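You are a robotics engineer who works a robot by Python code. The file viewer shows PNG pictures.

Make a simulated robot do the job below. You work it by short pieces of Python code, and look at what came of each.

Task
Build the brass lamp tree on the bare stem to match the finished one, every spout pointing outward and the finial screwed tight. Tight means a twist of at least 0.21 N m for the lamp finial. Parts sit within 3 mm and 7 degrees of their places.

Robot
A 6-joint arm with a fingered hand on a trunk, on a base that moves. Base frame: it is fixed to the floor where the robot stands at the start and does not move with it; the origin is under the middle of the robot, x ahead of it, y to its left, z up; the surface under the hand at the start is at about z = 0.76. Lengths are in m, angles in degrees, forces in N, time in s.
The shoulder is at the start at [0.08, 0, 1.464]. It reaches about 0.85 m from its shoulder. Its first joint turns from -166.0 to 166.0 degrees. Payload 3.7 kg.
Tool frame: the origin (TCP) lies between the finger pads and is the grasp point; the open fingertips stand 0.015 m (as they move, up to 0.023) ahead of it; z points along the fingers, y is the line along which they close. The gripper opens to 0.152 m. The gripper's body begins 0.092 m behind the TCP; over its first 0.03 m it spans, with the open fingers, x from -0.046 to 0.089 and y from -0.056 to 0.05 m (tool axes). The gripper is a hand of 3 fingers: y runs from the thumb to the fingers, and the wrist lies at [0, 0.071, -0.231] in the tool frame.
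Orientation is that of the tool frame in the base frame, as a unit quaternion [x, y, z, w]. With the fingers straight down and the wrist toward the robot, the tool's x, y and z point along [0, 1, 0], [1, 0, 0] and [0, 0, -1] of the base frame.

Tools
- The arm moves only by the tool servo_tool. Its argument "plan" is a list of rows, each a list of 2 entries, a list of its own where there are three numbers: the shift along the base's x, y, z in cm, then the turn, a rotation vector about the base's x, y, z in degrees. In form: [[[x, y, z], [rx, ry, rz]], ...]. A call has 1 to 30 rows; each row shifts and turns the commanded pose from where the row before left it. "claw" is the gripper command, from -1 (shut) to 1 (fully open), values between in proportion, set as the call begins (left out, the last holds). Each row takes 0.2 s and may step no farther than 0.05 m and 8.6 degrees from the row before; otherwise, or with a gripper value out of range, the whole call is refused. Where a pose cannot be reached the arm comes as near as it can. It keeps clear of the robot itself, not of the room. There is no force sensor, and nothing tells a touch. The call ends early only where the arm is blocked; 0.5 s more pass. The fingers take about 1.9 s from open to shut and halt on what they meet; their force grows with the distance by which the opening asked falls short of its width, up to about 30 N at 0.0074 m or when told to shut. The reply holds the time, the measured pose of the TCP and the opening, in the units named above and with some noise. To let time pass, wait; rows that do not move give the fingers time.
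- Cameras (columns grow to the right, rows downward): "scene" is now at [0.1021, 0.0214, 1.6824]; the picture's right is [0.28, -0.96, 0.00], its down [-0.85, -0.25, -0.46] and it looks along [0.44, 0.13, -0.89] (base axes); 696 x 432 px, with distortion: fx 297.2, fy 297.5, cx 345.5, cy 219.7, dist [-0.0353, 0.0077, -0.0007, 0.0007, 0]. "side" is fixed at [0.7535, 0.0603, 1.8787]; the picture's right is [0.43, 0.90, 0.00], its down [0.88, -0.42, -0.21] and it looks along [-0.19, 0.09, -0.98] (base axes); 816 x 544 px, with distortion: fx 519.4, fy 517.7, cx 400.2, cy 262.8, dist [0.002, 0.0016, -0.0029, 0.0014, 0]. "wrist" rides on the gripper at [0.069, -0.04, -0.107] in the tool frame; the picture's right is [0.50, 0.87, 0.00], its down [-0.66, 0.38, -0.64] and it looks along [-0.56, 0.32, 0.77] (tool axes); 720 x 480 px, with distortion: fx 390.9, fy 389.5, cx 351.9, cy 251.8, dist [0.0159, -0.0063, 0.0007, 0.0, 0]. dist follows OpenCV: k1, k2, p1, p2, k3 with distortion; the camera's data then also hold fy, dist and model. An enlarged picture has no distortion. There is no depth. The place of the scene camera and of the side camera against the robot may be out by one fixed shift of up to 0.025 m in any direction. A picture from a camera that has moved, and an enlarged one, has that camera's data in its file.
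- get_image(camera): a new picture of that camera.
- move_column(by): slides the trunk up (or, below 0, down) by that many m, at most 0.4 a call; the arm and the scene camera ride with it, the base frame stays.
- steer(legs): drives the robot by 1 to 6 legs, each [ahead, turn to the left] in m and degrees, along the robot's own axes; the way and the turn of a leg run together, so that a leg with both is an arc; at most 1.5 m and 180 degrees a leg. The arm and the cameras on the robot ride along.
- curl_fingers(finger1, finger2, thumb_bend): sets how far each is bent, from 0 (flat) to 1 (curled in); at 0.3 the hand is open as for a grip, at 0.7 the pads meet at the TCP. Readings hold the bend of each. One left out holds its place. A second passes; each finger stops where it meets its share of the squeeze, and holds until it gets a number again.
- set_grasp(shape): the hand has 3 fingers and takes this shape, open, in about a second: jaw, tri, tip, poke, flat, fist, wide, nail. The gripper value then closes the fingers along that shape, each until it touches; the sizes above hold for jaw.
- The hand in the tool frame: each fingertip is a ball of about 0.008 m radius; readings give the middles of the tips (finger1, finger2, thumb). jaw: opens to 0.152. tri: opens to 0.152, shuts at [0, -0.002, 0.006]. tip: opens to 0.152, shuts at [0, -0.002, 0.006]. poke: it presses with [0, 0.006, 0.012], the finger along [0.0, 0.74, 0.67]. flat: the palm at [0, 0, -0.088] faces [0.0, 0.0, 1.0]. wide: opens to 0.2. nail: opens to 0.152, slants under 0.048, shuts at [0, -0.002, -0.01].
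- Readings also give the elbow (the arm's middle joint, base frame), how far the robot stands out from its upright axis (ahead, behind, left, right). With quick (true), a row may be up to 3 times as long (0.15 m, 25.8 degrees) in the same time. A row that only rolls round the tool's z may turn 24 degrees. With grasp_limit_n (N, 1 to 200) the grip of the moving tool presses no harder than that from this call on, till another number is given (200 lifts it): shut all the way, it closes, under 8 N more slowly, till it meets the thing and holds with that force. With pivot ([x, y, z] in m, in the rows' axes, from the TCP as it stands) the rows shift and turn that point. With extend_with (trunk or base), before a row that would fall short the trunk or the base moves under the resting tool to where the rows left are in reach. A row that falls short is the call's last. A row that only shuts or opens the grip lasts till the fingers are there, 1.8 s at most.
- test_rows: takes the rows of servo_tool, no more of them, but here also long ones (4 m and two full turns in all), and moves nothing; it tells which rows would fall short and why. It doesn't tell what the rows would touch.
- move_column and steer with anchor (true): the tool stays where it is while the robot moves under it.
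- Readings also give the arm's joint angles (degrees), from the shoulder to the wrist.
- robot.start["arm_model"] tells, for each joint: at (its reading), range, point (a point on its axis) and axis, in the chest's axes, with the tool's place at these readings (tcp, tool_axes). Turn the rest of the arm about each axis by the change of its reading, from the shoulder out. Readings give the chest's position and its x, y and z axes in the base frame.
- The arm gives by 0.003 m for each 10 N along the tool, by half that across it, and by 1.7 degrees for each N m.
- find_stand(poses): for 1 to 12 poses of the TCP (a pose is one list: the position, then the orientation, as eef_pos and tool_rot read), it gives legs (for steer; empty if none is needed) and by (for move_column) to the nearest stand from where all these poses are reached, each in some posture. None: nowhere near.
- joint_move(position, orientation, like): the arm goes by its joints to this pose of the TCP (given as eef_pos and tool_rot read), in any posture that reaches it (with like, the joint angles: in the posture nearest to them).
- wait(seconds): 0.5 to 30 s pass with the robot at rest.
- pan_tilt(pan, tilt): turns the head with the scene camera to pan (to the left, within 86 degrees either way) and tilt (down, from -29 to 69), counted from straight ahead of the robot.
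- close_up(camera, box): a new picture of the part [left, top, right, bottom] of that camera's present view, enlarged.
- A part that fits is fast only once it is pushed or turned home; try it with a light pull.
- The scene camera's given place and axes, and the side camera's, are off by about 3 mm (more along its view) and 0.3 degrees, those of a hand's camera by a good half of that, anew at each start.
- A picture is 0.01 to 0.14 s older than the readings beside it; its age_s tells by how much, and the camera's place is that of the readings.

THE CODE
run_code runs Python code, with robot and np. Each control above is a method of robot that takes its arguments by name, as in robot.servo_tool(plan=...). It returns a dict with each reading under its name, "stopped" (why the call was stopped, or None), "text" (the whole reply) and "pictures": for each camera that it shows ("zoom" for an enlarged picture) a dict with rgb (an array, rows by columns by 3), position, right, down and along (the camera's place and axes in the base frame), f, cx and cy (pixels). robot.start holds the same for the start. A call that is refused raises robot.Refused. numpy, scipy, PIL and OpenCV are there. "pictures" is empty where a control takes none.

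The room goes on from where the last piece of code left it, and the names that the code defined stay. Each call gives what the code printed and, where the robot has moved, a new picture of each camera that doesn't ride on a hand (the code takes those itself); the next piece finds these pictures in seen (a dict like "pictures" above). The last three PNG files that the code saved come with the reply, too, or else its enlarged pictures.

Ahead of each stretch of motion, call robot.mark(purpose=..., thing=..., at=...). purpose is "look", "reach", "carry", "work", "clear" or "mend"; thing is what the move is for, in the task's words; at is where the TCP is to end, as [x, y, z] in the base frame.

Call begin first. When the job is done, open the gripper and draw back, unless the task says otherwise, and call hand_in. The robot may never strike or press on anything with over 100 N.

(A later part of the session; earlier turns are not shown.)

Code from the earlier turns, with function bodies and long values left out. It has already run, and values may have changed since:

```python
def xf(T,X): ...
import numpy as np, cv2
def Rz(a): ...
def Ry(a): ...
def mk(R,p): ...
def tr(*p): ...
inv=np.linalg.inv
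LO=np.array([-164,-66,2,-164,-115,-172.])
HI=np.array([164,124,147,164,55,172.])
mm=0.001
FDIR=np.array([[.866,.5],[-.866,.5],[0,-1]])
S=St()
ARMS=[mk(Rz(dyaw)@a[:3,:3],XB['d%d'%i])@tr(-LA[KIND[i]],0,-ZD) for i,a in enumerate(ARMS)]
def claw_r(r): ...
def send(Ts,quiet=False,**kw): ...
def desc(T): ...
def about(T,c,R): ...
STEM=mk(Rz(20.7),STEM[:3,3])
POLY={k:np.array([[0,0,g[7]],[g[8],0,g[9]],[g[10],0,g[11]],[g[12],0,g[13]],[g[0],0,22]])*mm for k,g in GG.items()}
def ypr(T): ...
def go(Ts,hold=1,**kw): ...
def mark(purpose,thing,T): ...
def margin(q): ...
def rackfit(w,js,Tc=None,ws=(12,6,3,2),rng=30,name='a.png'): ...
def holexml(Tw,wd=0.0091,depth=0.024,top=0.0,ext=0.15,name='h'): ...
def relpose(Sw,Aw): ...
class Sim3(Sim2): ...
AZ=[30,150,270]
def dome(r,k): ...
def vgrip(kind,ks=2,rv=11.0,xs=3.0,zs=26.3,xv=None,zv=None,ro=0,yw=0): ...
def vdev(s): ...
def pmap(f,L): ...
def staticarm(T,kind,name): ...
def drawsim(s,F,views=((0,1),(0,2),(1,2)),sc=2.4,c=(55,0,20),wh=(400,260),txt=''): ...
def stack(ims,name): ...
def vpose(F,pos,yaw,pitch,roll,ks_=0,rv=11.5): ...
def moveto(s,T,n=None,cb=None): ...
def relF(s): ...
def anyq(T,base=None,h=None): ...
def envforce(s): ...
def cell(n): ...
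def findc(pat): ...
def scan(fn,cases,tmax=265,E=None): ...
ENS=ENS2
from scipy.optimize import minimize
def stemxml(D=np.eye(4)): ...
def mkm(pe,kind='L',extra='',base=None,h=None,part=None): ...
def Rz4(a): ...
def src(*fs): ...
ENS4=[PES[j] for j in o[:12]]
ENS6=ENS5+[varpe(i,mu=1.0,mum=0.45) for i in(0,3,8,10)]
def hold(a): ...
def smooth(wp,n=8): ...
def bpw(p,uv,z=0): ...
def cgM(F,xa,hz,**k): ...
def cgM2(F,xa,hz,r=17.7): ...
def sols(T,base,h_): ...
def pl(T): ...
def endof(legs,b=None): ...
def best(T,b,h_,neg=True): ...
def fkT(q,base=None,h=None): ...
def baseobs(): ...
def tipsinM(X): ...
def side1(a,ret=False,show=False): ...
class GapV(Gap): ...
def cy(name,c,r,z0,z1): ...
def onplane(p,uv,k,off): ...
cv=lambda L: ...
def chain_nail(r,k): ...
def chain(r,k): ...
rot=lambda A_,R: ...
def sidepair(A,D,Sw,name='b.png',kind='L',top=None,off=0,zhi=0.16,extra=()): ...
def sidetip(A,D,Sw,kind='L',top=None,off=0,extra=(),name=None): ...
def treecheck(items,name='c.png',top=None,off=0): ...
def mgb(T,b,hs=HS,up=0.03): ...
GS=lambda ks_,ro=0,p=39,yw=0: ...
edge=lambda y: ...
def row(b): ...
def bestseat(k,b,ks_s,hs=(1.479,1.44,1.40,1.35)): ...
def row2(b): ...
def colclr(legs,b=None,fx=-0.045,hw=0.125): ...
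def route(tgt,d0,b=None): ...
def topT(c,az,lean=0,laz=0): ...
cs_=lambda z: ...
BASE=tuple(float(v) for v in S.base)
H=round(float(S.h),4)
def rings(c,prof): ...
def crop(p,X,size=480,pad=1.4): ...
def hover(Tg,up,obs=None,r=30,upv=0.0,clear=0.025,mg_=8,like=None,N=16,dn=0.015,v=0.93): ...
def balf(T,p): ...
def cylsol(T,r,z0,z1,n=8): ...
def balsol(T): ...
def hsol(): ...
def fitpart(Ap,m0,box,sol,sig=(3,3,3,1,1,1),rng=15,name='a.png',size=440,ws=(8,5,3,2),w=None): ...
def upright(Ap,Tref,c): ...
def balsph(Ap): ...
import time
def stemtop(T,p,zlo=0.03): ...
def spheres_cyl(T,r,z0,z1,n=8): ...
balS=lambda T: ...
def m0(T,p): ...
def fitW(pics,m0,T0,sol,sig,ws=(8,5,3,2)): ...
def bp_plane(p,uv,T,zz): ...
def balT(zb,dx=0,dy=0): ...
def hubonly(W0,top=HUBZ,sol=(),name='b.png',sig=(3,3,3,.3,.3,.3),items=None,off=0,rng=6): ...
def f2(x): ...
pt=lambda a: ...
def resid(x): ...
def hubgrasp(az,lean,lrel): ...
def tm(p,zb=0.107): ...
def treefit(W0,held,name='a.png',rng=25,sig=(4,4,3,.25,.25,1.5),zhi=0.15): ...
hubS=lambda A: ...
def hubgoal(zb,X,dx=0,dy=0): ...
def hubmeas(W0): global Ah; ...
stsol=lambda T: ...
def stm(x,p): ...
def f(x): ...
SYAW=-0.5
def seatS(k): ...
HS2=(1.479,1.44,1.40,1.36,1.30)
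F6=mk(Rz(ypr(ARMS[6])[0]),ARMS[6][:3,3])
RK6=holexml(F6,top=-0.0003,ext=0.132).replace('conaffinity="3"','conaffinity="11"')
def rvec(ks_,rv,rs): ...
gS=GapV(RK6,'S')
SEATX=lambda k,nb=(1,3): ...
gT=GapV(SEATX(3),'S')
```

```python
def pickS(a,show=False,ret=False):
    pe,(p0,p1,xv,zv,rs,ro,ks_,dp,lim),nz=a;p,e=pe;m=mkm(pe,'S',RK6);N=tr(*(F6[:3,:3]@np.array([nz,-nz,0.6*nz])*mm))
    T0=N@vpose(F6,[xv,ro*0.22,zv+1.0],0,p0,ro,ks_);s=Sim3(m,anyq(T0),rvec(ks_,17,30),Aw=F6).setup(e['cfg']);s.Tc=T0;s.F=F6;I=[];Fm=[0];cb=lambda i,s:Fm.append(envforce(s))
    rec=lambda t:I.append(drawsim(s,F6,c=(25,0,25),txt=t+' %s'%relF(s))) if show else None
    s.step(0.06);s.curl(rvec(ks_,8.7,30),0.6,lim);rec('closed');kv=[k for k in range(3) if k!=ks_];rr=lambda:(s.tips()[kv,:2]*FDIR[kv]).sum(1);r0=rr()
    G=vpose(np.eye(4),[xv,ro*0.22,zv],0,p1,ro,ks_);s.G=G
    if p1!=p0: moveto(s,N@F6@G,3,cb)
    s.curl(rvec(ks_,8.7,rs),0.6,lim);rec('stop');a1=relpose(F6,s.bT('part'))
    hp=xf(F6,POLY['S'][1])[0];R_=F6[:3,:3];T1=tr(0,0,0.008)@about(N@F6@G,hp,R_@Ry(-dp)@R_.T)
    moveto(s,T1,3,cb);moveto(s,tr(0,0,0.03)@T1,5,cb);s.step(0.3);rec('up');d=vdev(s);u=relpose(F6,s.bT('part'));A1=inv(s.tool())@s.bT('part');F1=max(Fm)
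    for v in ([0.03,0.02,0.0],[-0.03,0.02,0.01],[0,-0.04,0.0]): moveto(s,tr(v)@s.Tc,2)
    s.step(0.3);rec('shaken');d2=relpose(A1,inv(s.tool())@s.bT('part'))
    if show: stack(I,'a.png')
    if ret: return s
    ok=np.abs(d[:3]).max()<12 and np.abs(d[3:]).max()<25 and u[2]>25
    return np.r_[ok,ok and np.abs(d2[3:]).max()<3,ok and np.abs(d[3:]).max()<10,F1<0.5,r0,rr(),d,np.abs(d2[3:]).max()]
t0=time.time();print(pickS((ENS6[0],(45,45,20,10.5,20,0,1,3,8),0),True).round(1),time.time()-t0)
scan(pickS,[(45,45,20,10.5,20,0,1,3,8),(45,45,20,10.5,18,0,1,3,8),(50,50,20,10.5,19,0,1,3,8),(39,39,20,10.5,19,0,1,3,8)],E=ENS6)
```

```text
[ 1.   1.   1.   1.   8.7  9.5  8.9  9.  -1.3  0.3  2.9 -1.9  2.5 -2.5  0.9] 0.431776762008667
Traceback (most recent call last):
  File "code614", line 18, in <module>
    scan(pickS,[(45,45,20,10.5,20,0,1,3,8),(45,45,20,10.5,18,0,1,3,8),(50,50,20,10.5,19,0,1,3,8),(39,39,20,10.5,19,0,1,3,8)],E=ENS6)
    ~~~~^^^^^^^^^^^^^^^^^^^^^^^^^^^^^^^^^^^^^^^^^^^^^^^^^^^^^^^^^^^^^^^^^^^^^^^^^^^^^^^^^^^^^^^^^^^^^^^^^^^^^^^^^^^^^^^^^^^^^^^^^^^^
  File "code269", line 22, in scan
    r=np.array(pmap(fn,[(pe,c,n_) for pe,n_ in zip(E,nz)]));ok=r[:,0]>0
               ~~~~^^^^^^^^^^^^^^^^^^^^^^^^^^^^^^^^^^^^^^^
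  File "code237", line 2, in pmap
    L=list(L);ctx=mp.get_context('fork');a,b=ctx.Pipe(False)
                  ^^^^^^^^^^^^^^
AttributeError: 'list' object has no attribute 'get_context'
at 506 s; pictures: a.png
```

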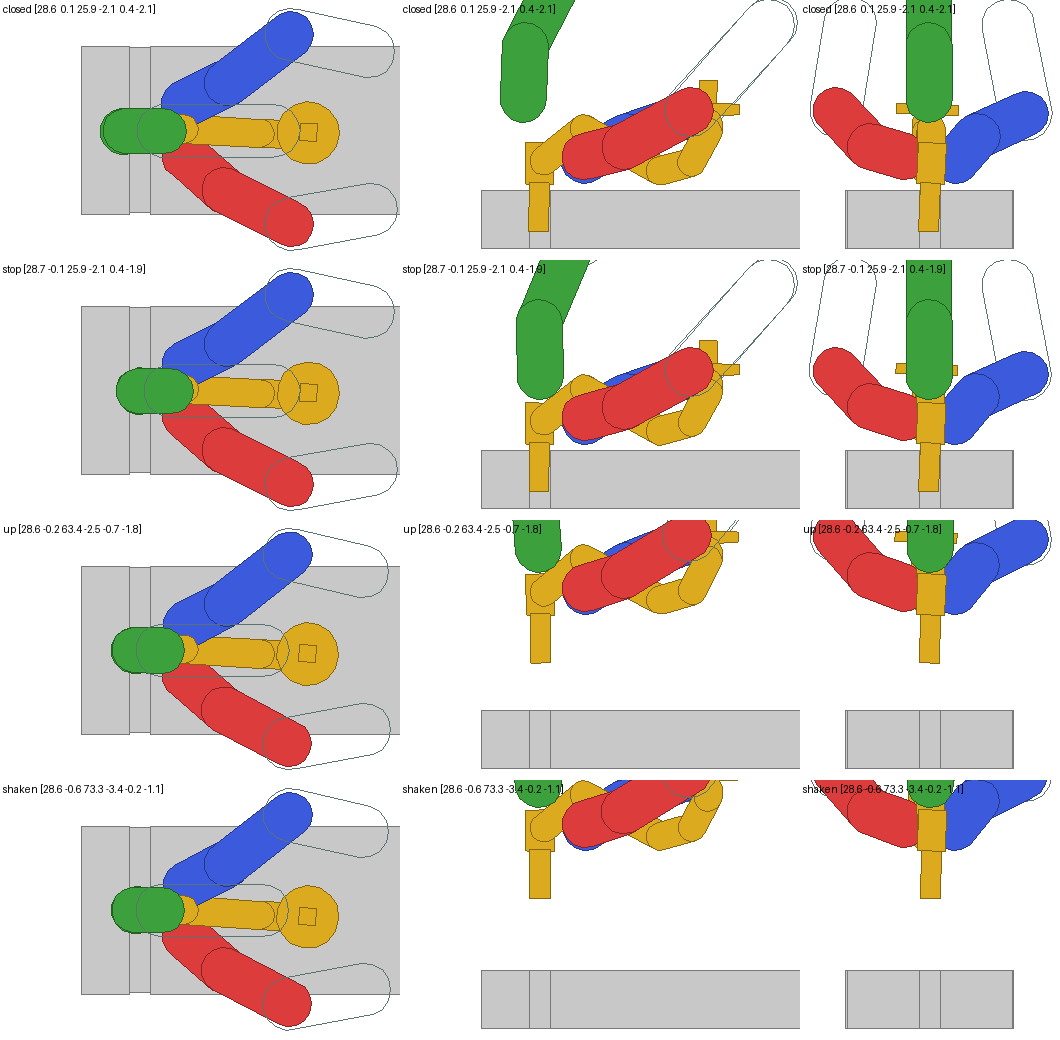

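```python
import multiprocessing as mp
LOWMU=[(dict(p,mu=0.6),e) for p,e in ENS6]
cs=[(45,45,20,10.5,20,0,1,3,8),(45,45,20,10.5,18,0,1,3,8),(45,45,20,10.5,22,0,1,3,8),(50,50,20,10.5,19,0,1,3,8),(50,50,20,10.5,21,0,1,3,8),(39,39,20,10.5,19,0,1,3,8),(45,45,22,10.5,21,0,1,3,8),(45,45,20,10.5,20,-10,1,3,8),(45,45,20,10.5,20,10,1,3,8)]
scan(pickS,cs,E=ENS6);print();scan(pickS,cs,E=LOWMU);print();scan(pickS,cs[:5],E=ENS)
```

```text
(45, 45, 20, 10.5, 20, 0, 1, 3, 8) ok [12, 10, 10, 12] med [9.3, 9.2, 9.1, 9.1, -1.8, 0.8, 2.1, 0.2, 2.9, -3.3, 1.4]
(45, 45, 20, 10.5, 18, 0, 1, 3, 8) ok [12, 12, 12, 12] med [9.3, 9.2, 9.4, 9.0, -1.6, 0.6, 1.5, 0.0, 3.1, -3.2, 0.9]
(45, 45, 20, 10.5, 22, 0, 1, 3, 8) ok [12, 9, 10, 12] med [9.3, 9.2, 9.1, 9.1, -1.8, 0.8, 2.1, 0.3, 3.5, -3.8, 1.5]
(50, 50, 20, 10.5, 19, 0, 1, 3, 8) ok [12, 11, 9, 12] med [9.4, 9.2, 9.1, 9.1, -1.8, 0.8, 2.2, 0.1, 2.9, -3.1, 1.0]
(50, 50, 20, 10.5, 21, 0, 1, 3, 8) ok [12, 11, 9, 12] med [9.4, 9.2, 9.1, 9.1, -2.1, 0.8, 2.4, 0.4, 4.0, -3.8, 1.4]
(39, 39, 20, 10.5, 19, 0, 1, 3, 8) ok [12, 12, 12, 12] med [9.3, 9.2, 9.3, 9.1, -1.7, 0.7, 1.7, -0.0, 2.5, -3.4, 0.9]
(45, 45, 22, 10.5, 21, 0, 1, 3, 8) ok [12, 12, 10, 12] med [9.5, 9.3, 9.5, 9.2, -1.8, 0.7, 1.3, 0.6, 2.1, -3.0, 0.7]
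(45, 45, 20, 10.5, 20, -10, 1, 3, 8) ok [12, 12, 12, 9] med [9.2, 9.1, 9.0, 8.2, -1.8, 1.1, 2.9, 1.1, 3.6, -5.2, 0.7]
(45, 45, 20, 10.5, 20, 10, 1, 3, 8) ok [12, 11, 10, 11] med [15.0, 8.6, 8.6, 9.3, -2.0, 0.3, 2.1, -2.0, 4.0, -2.0, 1.4]

(45, 45, 20, 10.5, 20, 0, 1, 3, 8) ok [12, 12, 12, 12] med [9.3, 9.0, 8.6, 8.0, -1.5, 0.8, 5.0, 0.2, 7.2, -4.1, 1.1]
(45, 45, 20, 10.5, 18, 0, 1, 3, 8) ok [12, 12, 12, 12] med [9.3, 9.0, 9.0, 8.5, -1.4, 0.4, 2.3, -0.3, 3.8, -3.7, 1.2]
(45, 45, 20, 10.5, 22, 0, 1, 3, 8) ok [12, 11, 8, 12] med [9.3, 9.0, 8.3, 7.9, -1.7, 0.9, 6.1, 0.7, 9.4, -4.1, 1.0]
(50, 50, 20, 10.5, 19, 0, 1, 3, 8) ok [12, 11, 11, 12] med [9.3, 9.0, 8.6, 8.2, -1.5, 0.7, 4.3, -0.3, 6.0, -4.2, 2.0]
(50, 50, 20, 10.5, 21, 0, 1, 3, 8) ok [12, 12, 5, 12] med [9.3, 9.0, 8.3, 7.9, -1.8, 1.1, 7.5, 0.7, 11.7, -4.4, 1.3]
(39, 39, 20, 10.5, 19, 0, 1, 3, 8) ok [12, 12, 12, 12] med [9.3, 9.0, 9.1, 8.6, -1.3, 0.3, 2.0, -0.3, 3.3, -3.5, 1.4]
(45, 45, 22, 10.5, 21, 0, 1, 3, 8) ok [12, 12, 12, 12] med [8.7, 8.2, 8.3, 7.8, 0.1, 0.3, 5.7, -0.2, 6.6, -3.2, 1.1]
(45, 45, 20, 10.5, 20, -10, 1, 3, 8) ok [12, 12, 12, 12] med [9.1, 8.5, 8.7, 7.9, -1.0, 0.1, 4.7, -0.1, 6.2, -4.5, 0.9]
(45, 45, 20, 10.5, 20, 10, 1, 3, 8) ok [12, 11, 12, 12] med [9.1, 9.0, 8.4, 8.5, -1.4, 1.4, 4.6, -0.2, 6.6, -4.1, 2.5]

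(45, 45, 20, 10.5, 20, 0, 1, 3, 8) ok [16, 16, 16, 16] med [8.7, 8.2, 9.0, 8.4, -0.8, 0.3, 4.4, -0.6, 4.4, -3.8, 1.1]
(45, 45, 20, 10.5, 18, 0, 1, 3, 8) ok [16, 16, 16, 16] med [8.7, 8.2, 9.5, 8.9, -0.3, 0.1, 3.4, -0.6, 4.7, -3.7, 1.6]
(45, 45, 20, 10.5, 22, 0, 1, 3, 8) ok [16, 15, 16, 16] med [8.7, 8.2, 8.9, 8.2, -1.0, 0.5, 5.5, 0.3, 6.4, -3.7, 0.8]
(50, 50, 20, 10.5, 19, 0, 1, 3, 8) ok [16, 16, 16, 16] med [8.7, 8.3, 9.1, 8.5, -0.8, 0.3, 4.8, -0.6, 6.1, -3.9, 1.2]
(50, 50, 20, 10.5, 21, 0, 1, 3, 8) ok [16, 15, 10, 16] med [8.7, 8.3, 8.9, 8.4, -1.2, 0.7, 6.8, 0.1, 9.7, -4.3, 0.8]
at 506 s; pictures: none, as the robot has not moved
```

```python
def GS2(ks_,ro=0,p=45,yw=0,zv=10.5,xv=20.5): return vpose(np.eye(4),[xv,ro*0.22,zv],yw,p,ro,ks_)
for nm,T0,kk,pp in [('lane%d'%j,ARMS[j],(0,1,2),45) for j in (0,3,4,6)]+[('S0',seatS(0),(0,1),42),('S1',seatS(1),(0,),42),('S2',seatS(2),(0,2),42),('S3',seatS(3),(1,),42)]:
    print(nm)
    for ks_ in kk:
        print('   stop',ks_,' | '.join('ro%3d '%ro+' '.join('%3d'%max(-9,min(best(T0@GS2(ks_,ro,pp),BASE,h)[0],best(tr(0,0,.025)@T0@GS2(ks_,ro,pp),BASE,h)[0])) for h in HS2) for ro in (-10,0,10)),(lambda q:None if q is None else q.round(0).astype(int).tolist())(best(T0@GS2(ks_,-5,pp),BASE,1.479)[1]))
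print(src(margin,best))
```

```text
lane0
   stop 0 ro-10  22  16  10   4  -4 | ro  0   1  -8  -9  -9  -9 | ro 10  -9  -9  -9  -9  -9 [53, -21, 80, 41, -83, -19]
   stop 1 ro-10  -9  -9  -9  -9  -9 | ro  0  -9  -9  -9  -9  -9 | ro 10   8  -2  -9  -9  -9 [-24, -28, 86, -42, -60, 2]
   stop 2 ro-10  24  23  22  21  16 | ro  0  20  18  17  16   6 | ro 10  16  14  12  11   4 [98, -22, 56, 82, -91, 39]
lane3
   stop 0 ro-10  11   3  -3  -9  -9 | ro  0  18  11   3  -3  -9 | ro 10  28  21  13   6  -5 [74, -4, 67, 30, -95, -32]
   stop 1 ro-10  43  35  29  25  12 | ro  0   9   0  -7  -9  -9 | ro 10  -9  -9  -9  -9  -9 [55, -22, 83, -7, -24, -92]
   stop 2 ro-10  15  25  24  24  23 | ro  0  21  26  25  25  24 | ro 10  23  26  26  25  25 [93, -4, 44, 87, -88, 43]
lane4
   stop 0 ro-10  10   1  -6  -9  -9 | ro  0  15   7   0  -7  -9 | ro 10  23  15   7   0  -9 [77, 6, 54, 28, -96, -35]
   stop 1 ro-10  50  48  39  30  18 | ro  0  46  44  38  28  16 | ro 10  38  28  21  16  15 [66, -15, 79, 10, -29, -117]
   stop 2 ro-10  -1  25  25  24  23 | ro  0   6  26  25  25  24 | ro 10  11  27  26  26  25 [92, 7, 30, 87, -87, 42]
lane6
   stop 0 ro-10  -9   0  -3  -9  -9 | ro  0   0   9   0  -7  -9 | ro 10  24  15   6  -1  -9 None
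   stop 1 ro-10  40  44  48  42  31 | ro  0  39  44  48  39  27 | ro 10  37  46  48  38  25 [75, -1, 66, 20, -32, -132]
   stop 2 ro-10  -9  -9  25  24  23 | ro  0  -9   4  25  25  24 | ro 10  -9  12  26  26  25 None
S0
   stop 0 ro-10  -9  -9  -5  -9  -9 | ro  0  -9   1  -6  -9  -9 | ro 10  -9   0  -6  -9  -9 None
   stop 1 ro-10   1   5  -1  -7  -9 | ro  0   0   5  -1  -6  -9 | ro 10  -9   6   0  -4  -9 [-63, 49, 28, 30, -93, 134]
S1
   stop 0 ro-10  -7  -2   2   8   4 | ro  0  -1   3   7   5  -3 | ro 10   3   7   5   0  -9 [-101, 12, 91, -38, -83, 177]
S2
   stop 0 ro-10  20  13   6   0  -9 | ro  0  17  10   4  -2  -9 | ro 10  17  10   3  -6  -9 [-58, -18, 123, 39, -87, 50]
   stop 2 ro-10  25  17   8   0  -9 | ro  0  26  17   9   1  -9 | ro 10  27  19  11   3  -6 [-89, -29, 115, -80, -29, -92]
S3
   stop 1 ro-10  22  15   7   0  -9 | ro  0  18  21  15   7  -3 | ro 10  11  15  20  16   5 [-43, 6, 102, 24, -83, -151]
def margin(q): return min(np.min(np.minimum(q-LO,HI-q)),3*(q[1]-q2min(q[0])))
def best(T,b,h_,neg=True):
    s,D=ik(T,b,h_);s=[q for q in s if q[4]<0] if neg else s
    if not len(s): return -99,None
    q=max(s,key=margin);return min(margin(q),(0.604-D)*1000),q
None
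at 506 s; pictures: none, as the robot has not moved
```

```python
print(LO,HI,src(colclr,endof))
def mm_(T,b,hs=HS2,up=0.025):
    v=[min(best(T,b,h)[0],best(tr(0,0,up)@T,b,h)[0]) for h in hs];i=int(np.argmax(v));return int(v[i]),hs[i]
for legs in ([[0,0]],[[0,20]],[[0,35]],[[0,50]],[[0,35],[0.03,0]],[[0,50],[0.02,0]],[[0,-20]]):
    b=endof(legs);o=[]
    for nm,T0,pp in [('l%d'%j,ARMS[j],45) for j in (0,3,4,6)]+[('S%d'%k,seatS(k),42) for k in range(4)]:
        o.append(nm+' '+','.join('%d'%max(-9,max(mm_(T0@GS2(ks_,ro,pp),b)[0] for ro in (-10,0,10))) for ks_ in range(3)))
    print(legs,np.round(b,3),round(colclr(legs),3),' | '.join(o))
```

```text
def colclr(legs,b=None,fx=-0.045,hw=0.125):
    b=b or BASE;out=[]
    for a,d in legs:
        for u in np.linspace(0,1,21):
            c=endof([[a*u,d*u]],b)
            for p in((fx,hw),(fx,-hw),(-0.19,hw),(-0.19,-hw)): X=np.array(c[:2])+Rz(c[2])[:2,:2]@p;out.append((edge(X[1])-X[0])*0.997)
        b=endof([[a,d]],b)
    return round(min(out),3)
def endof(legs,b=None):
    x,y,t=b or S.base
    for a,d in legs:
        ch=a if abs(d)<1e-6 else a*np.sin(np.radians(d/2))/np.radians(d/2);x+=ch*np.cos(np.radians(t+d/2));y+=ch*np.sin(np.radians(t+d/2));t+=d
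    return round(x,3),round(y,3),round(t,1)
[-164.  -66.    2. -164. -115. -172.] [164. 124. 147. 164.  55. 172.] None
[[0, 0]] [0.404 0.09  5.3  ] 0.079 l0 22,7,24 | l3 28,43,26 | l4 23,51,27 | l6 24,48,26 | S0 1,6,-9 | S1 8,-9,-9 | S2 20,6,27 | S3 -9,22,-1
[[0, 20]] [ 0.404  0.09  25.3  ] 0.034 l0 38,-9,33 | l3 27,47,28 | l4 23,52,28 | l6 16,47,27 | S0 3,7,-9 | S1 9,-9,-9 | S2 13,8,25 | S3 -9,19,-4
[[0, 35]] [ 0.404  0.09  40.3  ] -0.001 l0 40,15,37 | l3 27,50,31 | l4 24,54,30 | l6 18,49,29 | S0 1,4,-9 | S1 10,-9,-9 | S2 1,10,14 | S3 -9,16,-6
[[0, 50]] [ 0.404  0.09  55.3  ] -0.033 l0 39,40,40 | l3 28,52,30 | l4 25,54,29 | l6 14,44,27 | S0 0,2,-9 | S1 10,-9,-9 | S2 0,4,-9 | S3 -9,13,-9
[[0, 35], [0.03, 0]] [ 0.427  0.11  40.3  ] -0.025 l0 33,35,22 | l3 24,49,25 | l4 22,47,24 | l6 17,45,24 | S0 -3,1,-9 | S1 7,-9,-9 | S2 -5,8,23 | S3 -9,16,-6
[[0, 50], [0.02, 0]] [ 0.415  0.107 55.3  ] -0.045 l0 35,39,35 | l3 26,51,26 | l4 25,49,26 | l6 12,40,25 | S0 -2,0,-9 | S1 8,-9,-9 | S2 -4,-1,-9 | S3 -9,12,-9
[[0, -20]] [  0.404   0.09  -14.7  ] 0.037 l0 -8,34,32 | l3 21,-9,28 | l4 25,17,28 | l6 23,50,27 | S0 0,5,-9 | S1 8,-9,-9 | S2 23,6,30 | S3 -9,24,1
at 506 s; pictures: none, as the robot has not moved
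```

```python
def row2(b):
    o=[]
    for nm,T0,pp,kk in [('l%d'%j,ARMS[j],45,(0,1,2)) for j in (0,3)]+[('S%d'%k,seatS(k),42,(0,1,2)) for k in range(4)]:
        o.append(nm+' '+','.join('%d'%max(-9,max(mm_(T0@GS2(ks_,ro,pp),b)[0] for ro in (-10,0,10))) for ks_ in kk))
    return b,' | '.join(o)
bs=[(round(edge(y)-dx,3),y,5) for y in(-0.05,0.02,0.09,0.16,0.23,0.3) for dx in(-0.02,0.036,0.10,0.17)]
for r_ in pmap(row2,bs): print(*r_)
```

```text
(0.471, -0.05, 5) l0 32,20,11 | l3 23,25,-9 | S0 -9,-9,-9 | S1 5,-9,-9 | S2 37,4,49 | S3 -5,37,19
(0.415, -0.05, 5) l0 26,27,26 | l3 25,22,17 | S0 -9,-9,-9 | S1 9,-9,-9 | S2 32,8,46 | S3 -2,31,13
(0.351, -0.05, 5) l0 14,35,47 | l3 20,17,-1 | S0 -9,-9,-9 | S1 15,-9,-9 | S2 26,13,40 | S3 -4,26,7
(0.281, -0.05, 5) l0 38,41,42 | l3 40,41,6 | S0 -9,-9,-9 | S1 19,-9,-9 | S2 21,18,13 | S3 -6,22,1
(0.466, 0.02, 5) l0 23,26,1 | l3 27,30,2 | S0 -7,5,-9 | S1 6,-2,-9 | S2 26,0,38 | S3 -9,32,12
(0.41, 0.02, 5) l0 -9,25,25 | l3 30,-9,25 | S0 -9,2,-9 | S1 11,-2,-9 | S2 28,6,35 | S3 -9,28,7
(0.346, 0.02, 5) l0 4,25,28 | l3 32,3,45 | S0 -9,-9,-9 | S1 15,-3,-8 | S2 20,12,35 | S3 -9,22,3
(0.276, 0.02, 5) l0 36,41,17 | l3 40,35,29 | S0 -9,-9,-9 | S1 19,-1,0 | S2 15,17,16 | S3 -8,18,-3
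(0.46, 0.09, 5) l0 26,24,-9 | l3 22,33,11 | S0 4,12,-9 | S1 3,-9,-9 | S2 17,0,30 | S3 -9,26,4
(0.404, 0.09, 5) l0 22,8,24 | l3 28,43,26 | S0 1,6,-9 | S1 8,-9,-9 | S2 20,6,27 | S3 -9,22,0
(0.34, 0.09, 5) l0 28,12,2 | l3 34,25,48 | S0 1,2,-9 | S1 15,-9,-7 | S2 16,13,27 | S3 -9,17,-4
(0.27, 0.09, 5) l0 39,41,12 | l3 40,46,56 | S0 -1,-3,-9 | S1 21,-9,0 | S2 10,20,22 | S3 -9,12,-8
(0.454, 0.16, 5) l0 25,31,5 | l3 20,35,14 | S0 -7,2,-9 | S1 3,-9,-9 | S2 8,0,25 | S3 -9,19,-3
(0.398, 0.16, 5) l0 33,-9,27 | l3 25,50,27 | S0 -3,0,-9 | S1 7,-9,-9 | S2 9,10,22 | S3 -9,15,-7
(0.334, 0.16, 5) l0 30,3,46 | l3 31,58,44 | S0 3,1,-9 | S1 14,-9,-8 | S2 5,14,0 | S3 -9,10,-9
(0.264, 0.16, 5) l0 44,35,36 | l3 29,64,58 | S0 6,0,-9 | S1 23,-9,0 | S2 4,19,-6 | S3 -9,6,-9
(0.449, 0.23, 5) l0 20,33,11 | l3 21,37,16 | S0 -9,-5,-9 | S1 0,-9,-9 | S2 3,-2,-9 | S3 -9,10,-9
(0.393, 0.23, 5) l0 26,45,27 | l3 26,49,27 | S0 -8,-8,-9 | S1 3,-9,-9 | S2 -9,4,-9 | S3 -9,4,-9
(0.329, 0.23, 5) l0 32,32,47 | l3 22,62,40 | S0 -1,-8,-9 | S1 15,-9,-7 | S2 -9,11,-9 | S3 -9,3,-9
(0.259, 0.23, 5) l0 38,52,58 | l3 23,61,52 | S0 6,-5,-9 | S1 23,-9,1 | S2 -3,-2,-6 | S3 -9,1,-9
(0.443, 0.3, 5) l0 18,36,14 | l3 17,37,17 | S0 -9,-9,-9 | S1 7,-9,-9 | S2 -2,-9,-9 | S3 -9,-1,-9
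(0.387, 0.3, 5) l0 23,51,27 | l3 18,47,27 | S0 -9,-9,-9 | S1 1,-9,-9 | S2 -9,-8,-9 | S3 -9,4,-9
(0.323, 0.3, 5) l0 29,60,43 | l3 17,63,37 | S0 -2,-9,-9 | S1 16,-9,-7 | S2 -9,-9,0 | S3 -9,3,-9
(0.253, 0.3, 5) l0 27,66,57 | l3 16,63,47 | S0 5,-9,-9 | S1 18,-9,3 | S2 -9,-4,7 | S3 -9,4,-9
at 506 s; pictures: none, as the robot has not moved
```

```python
for nm,k,ks_ in (('S0',0,1),('S1',1,0)):
  for pp in (42,38):
    R_=[]
    for ro in (-15,-10,-5,0,5,10,15):
        for yw in (-10,-5,0,5,10):
            T=seatS(k)@GS2(ks_,ro,pp,yw)
            for h in np.arange(1.30,1.48,0.0178):
                m1,q=best(T,BASE,h)
                if m1>0: R_.append((round(min(m1,best(tr(0,0,.025)@T,BASE,h)[0]),1),ro,yw,round(h,3),q.round(0).astype(int).tolist()))
    R_.sort(key=lambda a:-a[0]);print(nm,pp,R_[:3],'\n   yaw0',[r for r in R_ if r[2]==0][:2],'\n   ro0',[r for r in R_ if r[2]==0 and abs(r[1])<=5][:1])
print(robot.start['arm_model'] if 0 else [(j.get('range')) for j in (robot.start['arm_model']['joints'] if 'joints' in robot.start['arm_model'] else [])])
```

```text
S0 42 [(np.float64(12.1), 15, -10, np.float64(1.46), [-53, 42, 41, 50, -98, 134]), (np.float64(11.9), -15, -10, np.float64(1.46), [-64, 45, 41, 23, -97, 150]), (np.float64(11.8), 10, -10, np.float64(1.46), [-55, 42, 43, 46, -99, 138])] 
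   yaw0 [(np.float64(9.9), -10, 0, np.float64(1.46), [-65, 47, 38, 26, -99, 140]), (np.float64(9.7), -15, 0, np.float64(1.46), [-67, 47, 37, 22, -98, 142])] 
   ro0 [(np.float64(9.7), -5, 0, np.float64(1.46), [-63, 46, 38, 30, -99, 138])]
S0 38 [(np.float64(14.4), 15, -10, np.float64(1.478), [-53, 38, 46, 50, -96, 133]), (np.float64(14.2), 10, -10, np.float64(1.478), [-55, 38, 49, 45, -96, 137]), (np.float64(13.9), -15, -10, np.float64(1.478), [-65, 41, 47, 22, -95, 149])] 
   yaw0 [(np.float64(12.1), -15, 0, np.float64(1.478), [-67, 43, 44, 21, -97, 141]), (np.float64(11.6), -10, 0, np.float64(1.478), [-65, 42, 45, 26, -98, 139])] 
   ro0 [(np.float64(11.5), 5, 0, np.float64(1.478), [-59, 42, 41, 39, -98, 131])]
S1 42 [(np.float64(16.2), -15, 10, np.float64(1.336), [-104, 11, 122, -40, -95, 156]), (np.float64(15.0), 0, 10, np.float64(1.407), [-100, 13, 107, -31, -95, 157]), (np.float64(15.0), 15, 10, np.float64(1.46), [-96, 19, 88, -23, -95, 156])] 
   yaw0 [(np.float64(10.8), -15, 0, np.float64(1.318), [-104, 17, 117, -46, -101, 160]), (np.float64(9.2), -10, 0, np.float64(1.336), [-102, 18, 114, -43, -102, 160])] 
   ro0 [(np.float64(9.1), -5, 0, np.float64(1.371), [-101, 17, 108, -39, -100, 163])]
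S1 38 [(np.float64(15.5), -15, 10, np.float64(1.336), [-102, 11, 125, -36, -95, 156]), (np.float64(14.9), 0, 10, np.float64(1.407), [-98, 13, 109, -27, -95, 157]), (np.float64(14.8), -5, 10, np.float64(1.389), [-99, 11, 114, -30, -95, 157])] 
   yaw0 [(np.float64(10.3), -15, 0, np.float64(1.318), [-103, 17, 121, -43, -101, 160]), (np.float64(9.1), -15, 0, np.float64(1.336), [-103, 15, 119, -42, -98, 163])] 
   ro0 [(np.float64(9.0), -5, 0, np.float64(1.371), [-99, 16, 111, -35, -100, 163])]
[]
at 506 s; pictures: none, as the robot has not moved
```

```python
flat=lambda T:mk(Rz(ypr(T)[0]),T[:3,3])
F4=flat(ARMS[4]);RK4=holexml(F4,top=-0.0003,ext=0.132).replace('conaffinity="3"','conaffinity="11"')+staticarm(ARMS[3],'S','n3')
g4=GapV(RK4,'S');print(xf(inv(F4),ARMS[3][:3,3])*1000)
for ro in (0,-5,-10,-15,-20):
  for p in (35,45):
    for zv in (12,):
        T=F4@GS2(1,ro,p,0,zv);c=[g4(tr(0,0,u)@T,[17,30,17],None,F4) for u in (0,.006,.012,.02,.03)]
        print(ro,p,zv,'open',c[0],'on the way',{n:min(a[n] for a in c) for n in c[0]},'closed',g4(T,[9.5,20,9.5],('n3','h')),(xf(inv(F4)@T,[dome(17,0),dome(17,2)])*1000).round(1).tolist())
g3=GapV(holexml(flat(ARMS[3]),top=-0.0003,ext=0.132).replace('conaffinity="3"','conaffinity="11"')+staticarm(ARMS[4],'S','n4'),'S');F3=flat(ARMS[3])
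for ks_ in (0,2):
  for ro in (0,5,10,15):
    T=F3@GS2(ks_,ro,45,0,12);c=[g3(tr(0,0,u)@T,rvec(ks_,17,30),None,F3) for u in (0,.006,.012,.02,.03)]
    print('lane 3',ks_,ro,'open',c[0],'on the way',{n:min(a[n] for a in c) for n in c[0]})
```

```text
[[  1.781  -46.3274   0.0628]]
0 35 12 open {'part': 3.4, 'h': 1.0, 'n3': -4.5} on the way {'part': 1.0, 'h': 1.0, 'n3': -4.5} closed {'h': 3.2, 'n3': -2.0} [[22.4, -16.4, 10.2], [23.1, 16.4, 10.6]]
0 45 12 open {'part': 3.7, 'h': 0.7, 'n3': -12.1} on the way {'part': 0.9, 'h': 0.7, 'n3': -12.1} closed {'h': 3.4, 'n3': -9.8} [[22.1, -16.4, 9.9], [22.8, 16.4, 10.2]]
-5 35 12 open {'part': 2.9, 'h': -0.1, 'n3': -2.5} on the way {'part': -0.1, 'h': -0.1, 'n3': -2.5} closed {'h': 2.6, 'n3': 1.2} [[22.4, -17.6, 11.7], [23.1, 15.1, 9.2]]
-5 45 12 open {'part': 3.2, 'h': -0.5, 'n3': -8.9} on the way {'part': -0.2, 'h': -0.5, 'n3': -8.9} closed {'h': 2.7, 'n3': -6.7} [[22.1, -17.7, 11.4], [22.8, 15.1, 8.7]]
-10 35 12 open {'part': 2.4, 'h': -1.5, 'n3': -0.5} on the way {'part': -1.5, 'h': -1.5, 'n3': -0.5} closed {'h': 1.8, 'n3': 4.4} [[22.4, -18.7, 13.1], [23.1, 13.7, 7.8]]
-10 45 12 open {'part': 2.7, 'h': -1.9, 'n3': -5.8} on the way {'part': -1.6, 'h': -1.9, 'n3': -5.8} closed {'h': 1.9, 'n3': -3.5} [[22.1, -18.8, 12.8], [22.8, 13.7, 7.3]]
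-15 35 12 open {'part': 2.0, 'h': -2.9, 'n3': 2.2} on the way {'part': -2.9, 'h': -2.9, 'n3': 2.2} closed {'h': 0.9, 'n3': 6.8} [[22.4, -19.6, 14.6], [23.1, 12.2, 6.4]]
-15 45 12 open {'part': 2.3, 'h': -3.3, 'n3': -4.3} on the way {'part': -2.9, 'h': -3.3, 'n3': -4.3} closed {'h': 1.0, 'n3': -0.4} [[22.1, -19.7, 14.3], [22.8, 12.1, 6.0]]
-20 35 12 open {'part': 1.6, 'h': -4.2, 'n3': 5.3} on the way {'part': -4.2, 'h': -4.2, 'n3': 5.3} closed {'h': 0.0, 'n3': 9.5} [[22.4, -20.5, 16.0], [23.1, 10.6, 5.1]]
-20 45 12 open {'part': 1.9, 'h': -4.6, 'n3': -2.1} on the way {'part': -4.4, 'h': -4.6, 'n3': -2.1} closed {'h': 0.1, 'n3': 2.5} [[22.1, -20.6, 15.7], [22.8, 10.4, 4.7]]
lane 3 0 0 open {'part': 3.6, 'h': 0.6, 'n4': -13.1} on the way {'part': 1.0, 'h': 0.6, 'n4': -13.1}
lane 3 0 5 open {'part': 3.1, 'h': -0.6, 'n4': -11.2} on the way {'part': -0.3, 'h': -0.6, 'n4': -11.2}
lane 3 0 10 open {'part': 2.6, 'h': -2.0, 'n4': -8.4} on the way {'part': -1.7, 'h': -2.0, 'n4': -8.4}
lane 3 0 15 open {'part': 2.2, 'h': -3.4, 'n4': -7.0} on the way {'part': -3.1, 'h': -3.4, 'n4': -7.0}
lane 3 2 0 open {'part': 3.4, 'h': 0.8, 'n4': -13.4} on the way {'part': 0.7, 'h': 0.8, 'n4': -13.4}
lane 3 2 5 open {'part': 3.2, 'h': -0.6, 'n4': -10.9} on the way {'part': -0.4, 'h': -0.6, 'n4': -10.9}
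lane 3 2 10 open {'part': 2.8, 'h': -2.0, 'n4': -8.0} on the way {'part': -1.8, 'h': -2.0, 'n4': -8.0}
lane 3 2 15 open {'part': 2.5, 'h': -3.3, 'n4': -6.5} on the way {'part': -3.1, 'h': -3.3, 'n4': -6.5}
at 506 s; pictures: none, as the robot has not moved
```

```python
def costO(x,pitch,v=False):
    T=vpose(F4,x[:3],x[3],pitch,x[4],1);r=[x[5],30,x[6]];c=[g4(tr(0,0,u)@T,r,None,F4) for u in(0,0.006,0.012,0.02)];c={n:min(a[n] for a in c) for n in c[0]}
    dm=xf(inv(F4)@T,[dome(9.5,0),dome(9.5,2)])*1000;dm2=xf(inv(F4)@T,[dome(15,0),dome(15,2)])*1000;und=23.3-dm2[:,2].max()
    if v: print(c,'under %.1f'%und,'closed',dm.round(1).tolist())
    return -min(min(c.values()),2.2)*3-0.2*np.mean([min(a,3) for a in c.values()])+max(0,9.5-und)**2+0.3*max(0,abs(dm[:,1].mean())-1.0)**2+0.002*(x[3]**2+x[4]**2)+0.05*(x[0]-20.5)**2
for pitch in(20,25,30):
    x0=np.array([20.5,0,12.5,0,-3,17.5,17.5]);b_=minimize(costO,x0,args=(pitch,),method='Nelder-Mead',options=dict(maxfev=400,initial_simplex=x0+np.r_[np.zeros((1,7)),np.diag([2,1.5,1.5,6,-5,1.5,1.5])]))
    print(pitch,b_.x.round(1),round(b_.fun,2),end=' ');costO(b_.x,pitch,True)
gT0=GapV(SEATX(0),'S')
for p in (37,40,43):
  for ro in (-8,-12,-16):
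    G=GS2(1,ro,p,0,8.5);A1=tr(0,0,0.004)@F4
    print(p,ro,'rack',g4(A1@G,[9.3,19,9.3],('n3','h')),'stop',[(rs,(xf(G,dome(rs,1))[0]*1000).round(1).tolist(),g4(F4@G,[30,rs,30],('part',),F4)['part'],gT0(seatS(0)@G,[9.3,rs,9.3],('ns',))['ns']) for rs in (18,20)],round(best(seatS(0)@G,BASE,1.47)[0]))
```

```text
20 [20.5 -0.5 14.4  0.7 -1.2 18.5 19.3] -7.18 {'part': 2.8, 'h': 3.6, 'n3': 3.0} under 9.5 closed [[19.4, -10.4, 14.6], [19.7, 9.5, 14.8]]
25 [20.5  0.1 14.5  0.8 -0.9 18.7 18.4] -7.16 {'part': 2.4, 'h': 3.8, 'n3': 3.0} under 9.5 closed [[19.5, -9.9, 14.9], [19.8, 10.0, 15.1]]
30 [19.2 -0.1 13.9 -1.3 -2.6 17.9 18.3] -6.95 {'part': 2.2, 'h': 2.4, 'n3': 2.2} under 9.8 closed [[17.8, -10.0, 14.6], [18.9, 9.9, 14.2]]
37 -8 rack {'h': 2.7, 'n3': 2.1} stop [(18, [-0.8, 0.1, 24.0], -2.6, 0.1), (20, [-2.4, 0.3, 25.2], -1.3, -1.2)] 15
37 -12 rack {'h': 2.0, 'n3': 4.5} stop [(18, [-0.8, 0.3, 23.8], -2.7, 0.3), (20, [-2.4, 0.6, 25.0], -1.5, -1.0)] 16
37 -16 rack {'h': 1.3, 'n3': 6.4} stop [(18, [-0.8, 0.5, 23.6], -2.9, 0.5), (20, [-2.4, 0.8, 24.8], -1.7, -0.7)] 16
40 -8 rack {'h': 2.8, 'n3': -0.2} stop [(18, [0.1, 0.3, 25.1], -2.3, 1.6), (20, [-1.5, 0.5, 26.4], -0.3, 0.3)] 14
40 -12 rack {'h': 2.1, 'n3': 2.3} stop [(18, [0.1, 0.6, 24.9], -2.4, 1.8), (20, [-1.5, 0.8, 26.2], -0.4, 0.5)] 13
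40 -16 rack {'h': 1.4, 'n3': 4.5} stop [(18, [0.1, 0.8, 24.6], -2.6, 2.0), (20, [-1.5, 1.2, 25.9], -0.6, 0.7)] 12
43 -8 rack {'h': 2.8, 'n3': -2.6} stop [(18, [1.0, 0.4, 26.1], -2.0, 3.1), (20, [-0.5, 0.6, 27.5], -0.0, 1.7)] 1
43 -12 rack {'h': 2.1, 'n3': -0.1} stop [(18, [1.0, 0.8, 25.9], -2.2, 3.2), (20, [-0.5, 1.1, 27.3], -0.2, 1.9)] 1
43 -16 rack {'h': 1.4, 'n3': 2.3} stop [(18, [1.0, 1.1, 25.7], -2.3, 3.4), (20, [-0.5, 1.5, 27.0], -0.4, 2.0)] 0
at 506 s; pictures: none, as the robot has not moved
```

```python
def pickS2(a,show=False,ret=False,F=F4,RK=RK4):
    pe,(ks_,p0,z0,ro0,p1,ro,zv,lift,rs,dp),nz=a;p,e=pe;m=mkm(pe,'S',RK);N=tr(*(F[:3,:3]@np.array([nz,-nz,0.6*nz])*mm));lim=8
    T0=N@vpose(F,[20,0,z0],0,p0,ro0,ks_);s=Sim3(m,anyq(T0),rvec(ks_,18.2,30),Aw=F).setup(e['cfg']);s.Tc=T0;s.F=F;I=[];Fm=[0];cb=lambda i,s:Fm.append(envforce(s))
    rec=lambda t:I.append(drawsim(s,F,c=(25,0,25),txt=t+' %s'%relF(s))) if show else None
    s.step(0.06);s.curl(rvec(ks_,8.7,30),0.6,lim);rec('closed');kv=[k for k in range(3) if k!=ks_];rr=lambda:(s.tips()[kv,:2]*FDIR[kv]).sum(1);r0=rr()
    G=GS2(ks_,ro,p1,0,zv);s.G=G;T1=N@tr(0,0,lift*mm)@F@G
    moveto(s,T1,4,cb);s.step(0.2);r1=rr();a0=relpose(F,s.bT('part'));rec('tilted')
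    s.curl(rvec(ks_,8.7,rs),0.6,lim);rec('stop')
    hp=xf(F,POLY['S'][1])[0];R_=F[:3,:3];T1=tr(0,0,0.008)@about(T1,hp,R_@Ry(-dp)@R_.T)
    moveto(s,T1,3,cb);moveto(s,tr(0,0,0.03)@T1,5,cb);s.step(0.3);rec('up');d=vdev(s);u=relpose(F,s.bT('part'));A1=inv(s.tool())@s.bT('part');F1=max(Fm)
    for v in ([0.03,0.02,0.0],[-0.03,0.02,0.01],[0,-0.04,0.0]): moveto(s,tr(v)@s.Tc,2)
    s.step(0.3);d2=relpose(A1,inv(s.tool())@s.bT('part'))
    if show: stack(I,'a.png')
    if ret: return s
    ok=np.abs(d[:3]).max()<12 and np.abs(d[3:]).max()<25 and u[2]>25
    return np.r_[ok,ok and np.abs(d2[3:]).max()<3,ok and np.abs(d[3:]).max()<10,F1<0.5,r0,r1,a0[2],rr(),d,np.abs(d2[3:]).max()]
print(pickS2((ENS6[0],(1,28,13,-2,41,-13,8.5,3,19.5,3),0),True).round(1))
cs=[(1,28,13,-2,41,-13,8.5,3,19.5,3),(1,28,14,-2,41,-13,8.5,3,19.5,3),(1,28,12.3,-2,41,-13,8.5,3,19.5,3),(1,28,13,-2,41,-13,8.5,4.5,19.5,3),(1,28,13,-2,41,-13,8.5,2,19.5,3),(1,28,13,-2,39,-9,8.5,3.5,19.5,3)]
scan(pickS2,cs,E=ENS6);print();scan(pickS2,cs,E=LOWMU)
```

```text
[  1.    1.    0.    1.    9.7   9.6  10.    9.2   1.2   8.1  11.1  -0.9  -4.1  -0.6 -14.    2.2  -0.8   1.9]
(1, 28, 13, -2, 41, -13, 8.5, 3, 19.5, 3) ok [12, 11, 10, 12] med [9.8, 9.5, 10.0, 8.6, 1.0, 9.1, 9.5, -1.0, -1.1, -0.4, -1.8, 5.6, -2.1, 1.2]
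(1, 28, 14, -2, 41, -13, 8.5, 3, 19.5, 3) ok [12, 11, 9, 12] med [10.2, 9.8, 10.4, 8.9, 0.1, 9.5, 9.8, -1.4, -1.7, -1.1, -1.2, 4.9, -1.7, 1.5]
(1, 28, 12.3, -2, 41, -13, 8.5, 3, 19.5, 3) ok [12, 12, 12, 12] med [9.5, 9.4, 9.7, 8.6, 1.6, 9.1, 9.3, -0.9, -0.7, 0.3, -1.1, 5.4, -2.9, 0.8]
(1, 28, 13, -2, 41, -13, 8.5, 4.5, 19.5, 3) ok [12, 11, 10, 12] med [9.8, 9.5, 10.3, 9.0, 1.6, 9.3, 9.7, -1.1, -1.3, -0.8, -2.0, 5.5, -1.9, 1.4]
(1, 28, 13, -2, 41, -13, 8.5, 2, 19.5, 3) ok [12, 11, 10, 12] med [9.8, 9.5, 9.9, 8.5, 0.3, 9.0, 9.3, -1.0, -1.1, -0.1, -1.2, 5.3, -2.4, 0.8]
(1, 28, 13, -2, 39, -9, 8.5, 3.5, 19.5, 3) ok [12, 12, 11, 12] med [9.8, 9.5, 10.0, 8.9, 1.1, 9.4, 9.4, -1.2, -0.7, -1.3, -0.7, 4.8, -1.8, 1.0]

(1, 28, 13, -2, 41, -13, 8.5, 3, 19.5, 3) ok [12, 11, 12, 12] med [9.7, 9.4, 8.6, 8.2, 3.1, 8.5, 8.0, -0.2, -0.8, 1.0, -1.0, 3.9, -3.0, 1.9]
(1, 28, 14, -2, 41, -13, 8.5, 3, 19.5, 3) ok [12, 11, 12, 10] med [10.1, 9.7, 8.8, 8.3, 2.7, 8.6, 7.9, -0.3, -0.7, 1.0, -0.8, 3.9, -3.0, 2.1]
(1, 28, 12.3, -2, 41, -13, 8.5, 3, 19.5, 3) ok [12, 12, 12, 12] med [9.5, 9.3, 8.6, 8.2, 3.3, 8.7, 8.2, -0.2, -0.7, 1.0, -1.2, 3.7, -3.1, 1.7]
(1, 28, 13, -2, 41, -13, 8.5, 4.5, 19.5, 3) ok [12, 11, 12, 12] med [9.7, 9.4, 8.9, 8.4, 4.3, 8.5, 8.1, -0.2, -0.6, 0.9, -1.3, 4.2, -3.3, 1.6]
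(1, 28, 13, -2, 41, -13, 8.5, 2, 19.5, 3) ok [12, 12, 12, 5] med [9.7, 9.4, 8.3, 7.9, 2.7, 8.5, 8.0, -0.2, -0.9, 1.1, -1.8, 3.2, -3.3, 1.4]
(1, 28, 13, -2, 39, -9, 8.5, 3.5, 19.5, 3) ok [12, 12, 12, 12] med [9.7, 9.4, 9.0, 8.5, 2.8, 8.8, 8.2, -0.3, -0.6, 0.4, -0.5, 3.9, -2.6, 1.7]
at 506 s; pictures: a.png
```

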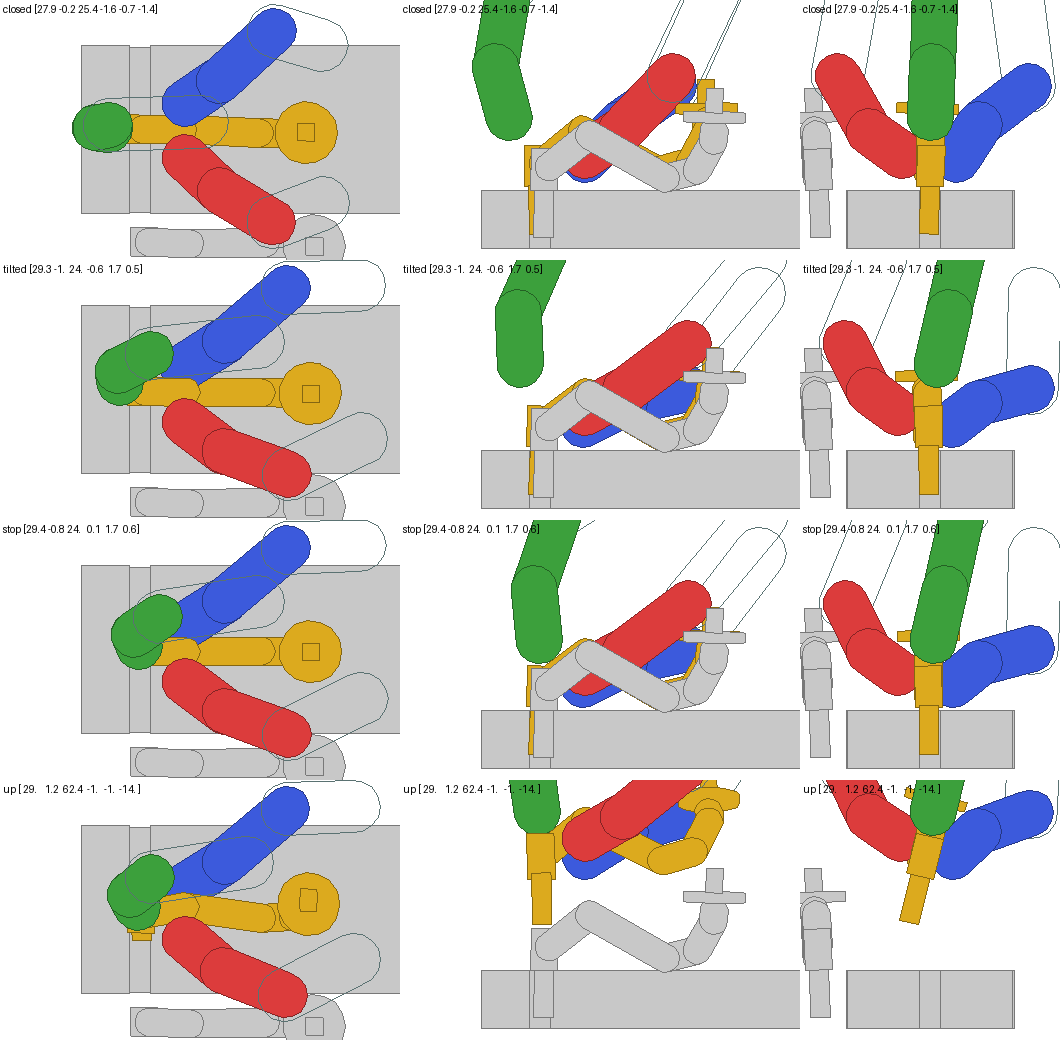

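```python
TA=vpose(F4,[20,0,12.8],0,28,-4,1);print(best(TA,BASE,H),best(tr(0,0,.03)@TA,BASE,H))
Ts,ok,c_=hover(TA,0.032,r=44,upv=0.08,dn=0.012,N=18);print(ok,c_)
for T in Ts[::3]: print(np.round(T[:3,3],3),end=' ')
print(S.Q[::3].round(0))
```

```text
(np.float64(48.062680903481215), array([ 48.385 , -11.9128,  85.6691, -21.7351, -50.1774, -87.6284])) (np.float64(42.63703500861845), array([ 48.385 , -13.7213,  94.1292, -19.9674, -56.395 , -90.5806]))
rows 30 margin 8 q4min 95 q2min -14 maxdq 8 tilt 28 zmax 1.076 {'hubC': '3@0', 'a3t1': '9@30', 'a3t0': '9@30', 'a3p': '12@30', 'a3d': '15@30'}
31 (8.9, 'a3t1', 28.0) [ 48. -14.  95. -20. -57. -91.]
test: every row is in reach
True 8.9
[0.57  0.45  0.962] [0.57  0.45  1.004] [0.57  0.45  1.046] [0.601 0.411 1.076] [0.654 0.328 1.065] [0.693 0.244 1.043] [0.72  0.159 1.016] [0.732 0.071 0.982] [ 0.729 -0.02   0.934] [ 0.715 -0.079  0.873] [ 0.713 -0.084  0.839] [[ -80.    1.  108.  -29.  -76. -139.]
 [ -80.    3.  115.  -28.  -84. -143.]
 [ -80.    6.  121.  -28.  -92. -146.]
 [ -73.    2.  133.  -30.  -99. -139.]
 [ -59.   -5.  139.  -34. -103. -131.]
 [ -42.  -10.  139.  -36. -104. -125.]
 [ -23.  -13.  135.  -37. -101. -119.]
 [  -2.  -14.  128.  -36.  -95. -112.]
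 [  22.  -14.  117.  -32.  -84. -104.]
 [  43.  -14.  103.  -24.  -66.  -95.]
 [  48.  -14.   95.  -20.  -57.  -91.]]
at 506 s; pictures: scene, side
```

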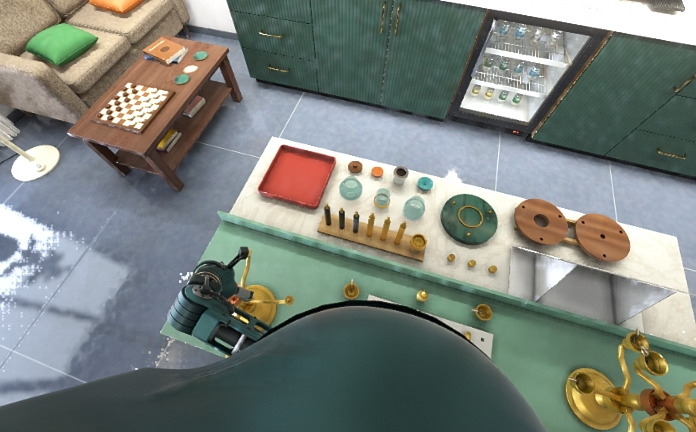

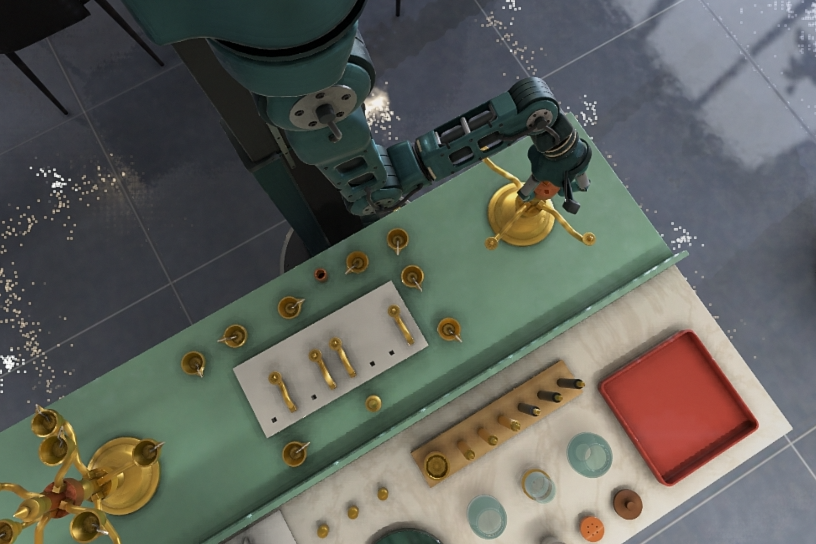

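```python
mark('clear','copper hub',Ts[7])
r=send([S.cmd]*3+Ts[1:8],claw=claw_r(0.046))
mark('reach','short arm',TA)
r=go(Ts[7:],hold=2,claw=claw_r(0.030))
w=robot.get_image(camera='wrist')['pictures']['wrist']
D4=rackfit(w,[4,3],name='a.png');D4b=rackfit(w,[4],name='b.png')
```

```text
t=509.4 stop: None pos [0.5721, 0.4433, 1.0606] q [-79.1, 4.6, 125.8, -28.4, -94.0, -144.5] h 1.4790 w 0.0756 bend [0.5, 0.5, 0.5] r [46.0, 45.8, 45.5] z [5.7, 6.2, 6.4]
   meas-cmd mm [-0.9 -3.6  1.3] deg [ 0.12 -0.17  0.  ]
t=514.5 stop: None pos [0.7118, -0.0869, 0.8394] q [48.9, -13.8, 94.7, -19.6, -56.5, -91.5] h 1.4783 w 0.043 bend [0.59, 0.59, 0.59] r [29.8, 29.8, 30.3] z [5.9, 5.9, 6.4]
   meas-cmd mm [-1.4 -3.   0.2] deg [-0.14 -0.05  0.21]
  fit ['247/338 med 0.47']
map shift at arm [2.52 2.28 0.06] [-0.43 -0.09 -0.08] [0.1  0.05 0.1  0.07 0.07 0.04]
  fit ['163/175 med 0.44']
map shift at arm [2.2  2.45 0.32] [ 0.37  0.02 -0.33] [0.1  0.05 0.08 0.15 0.06 0.06]
at 515 s; pictures: scene, side, a.png, b.png
```

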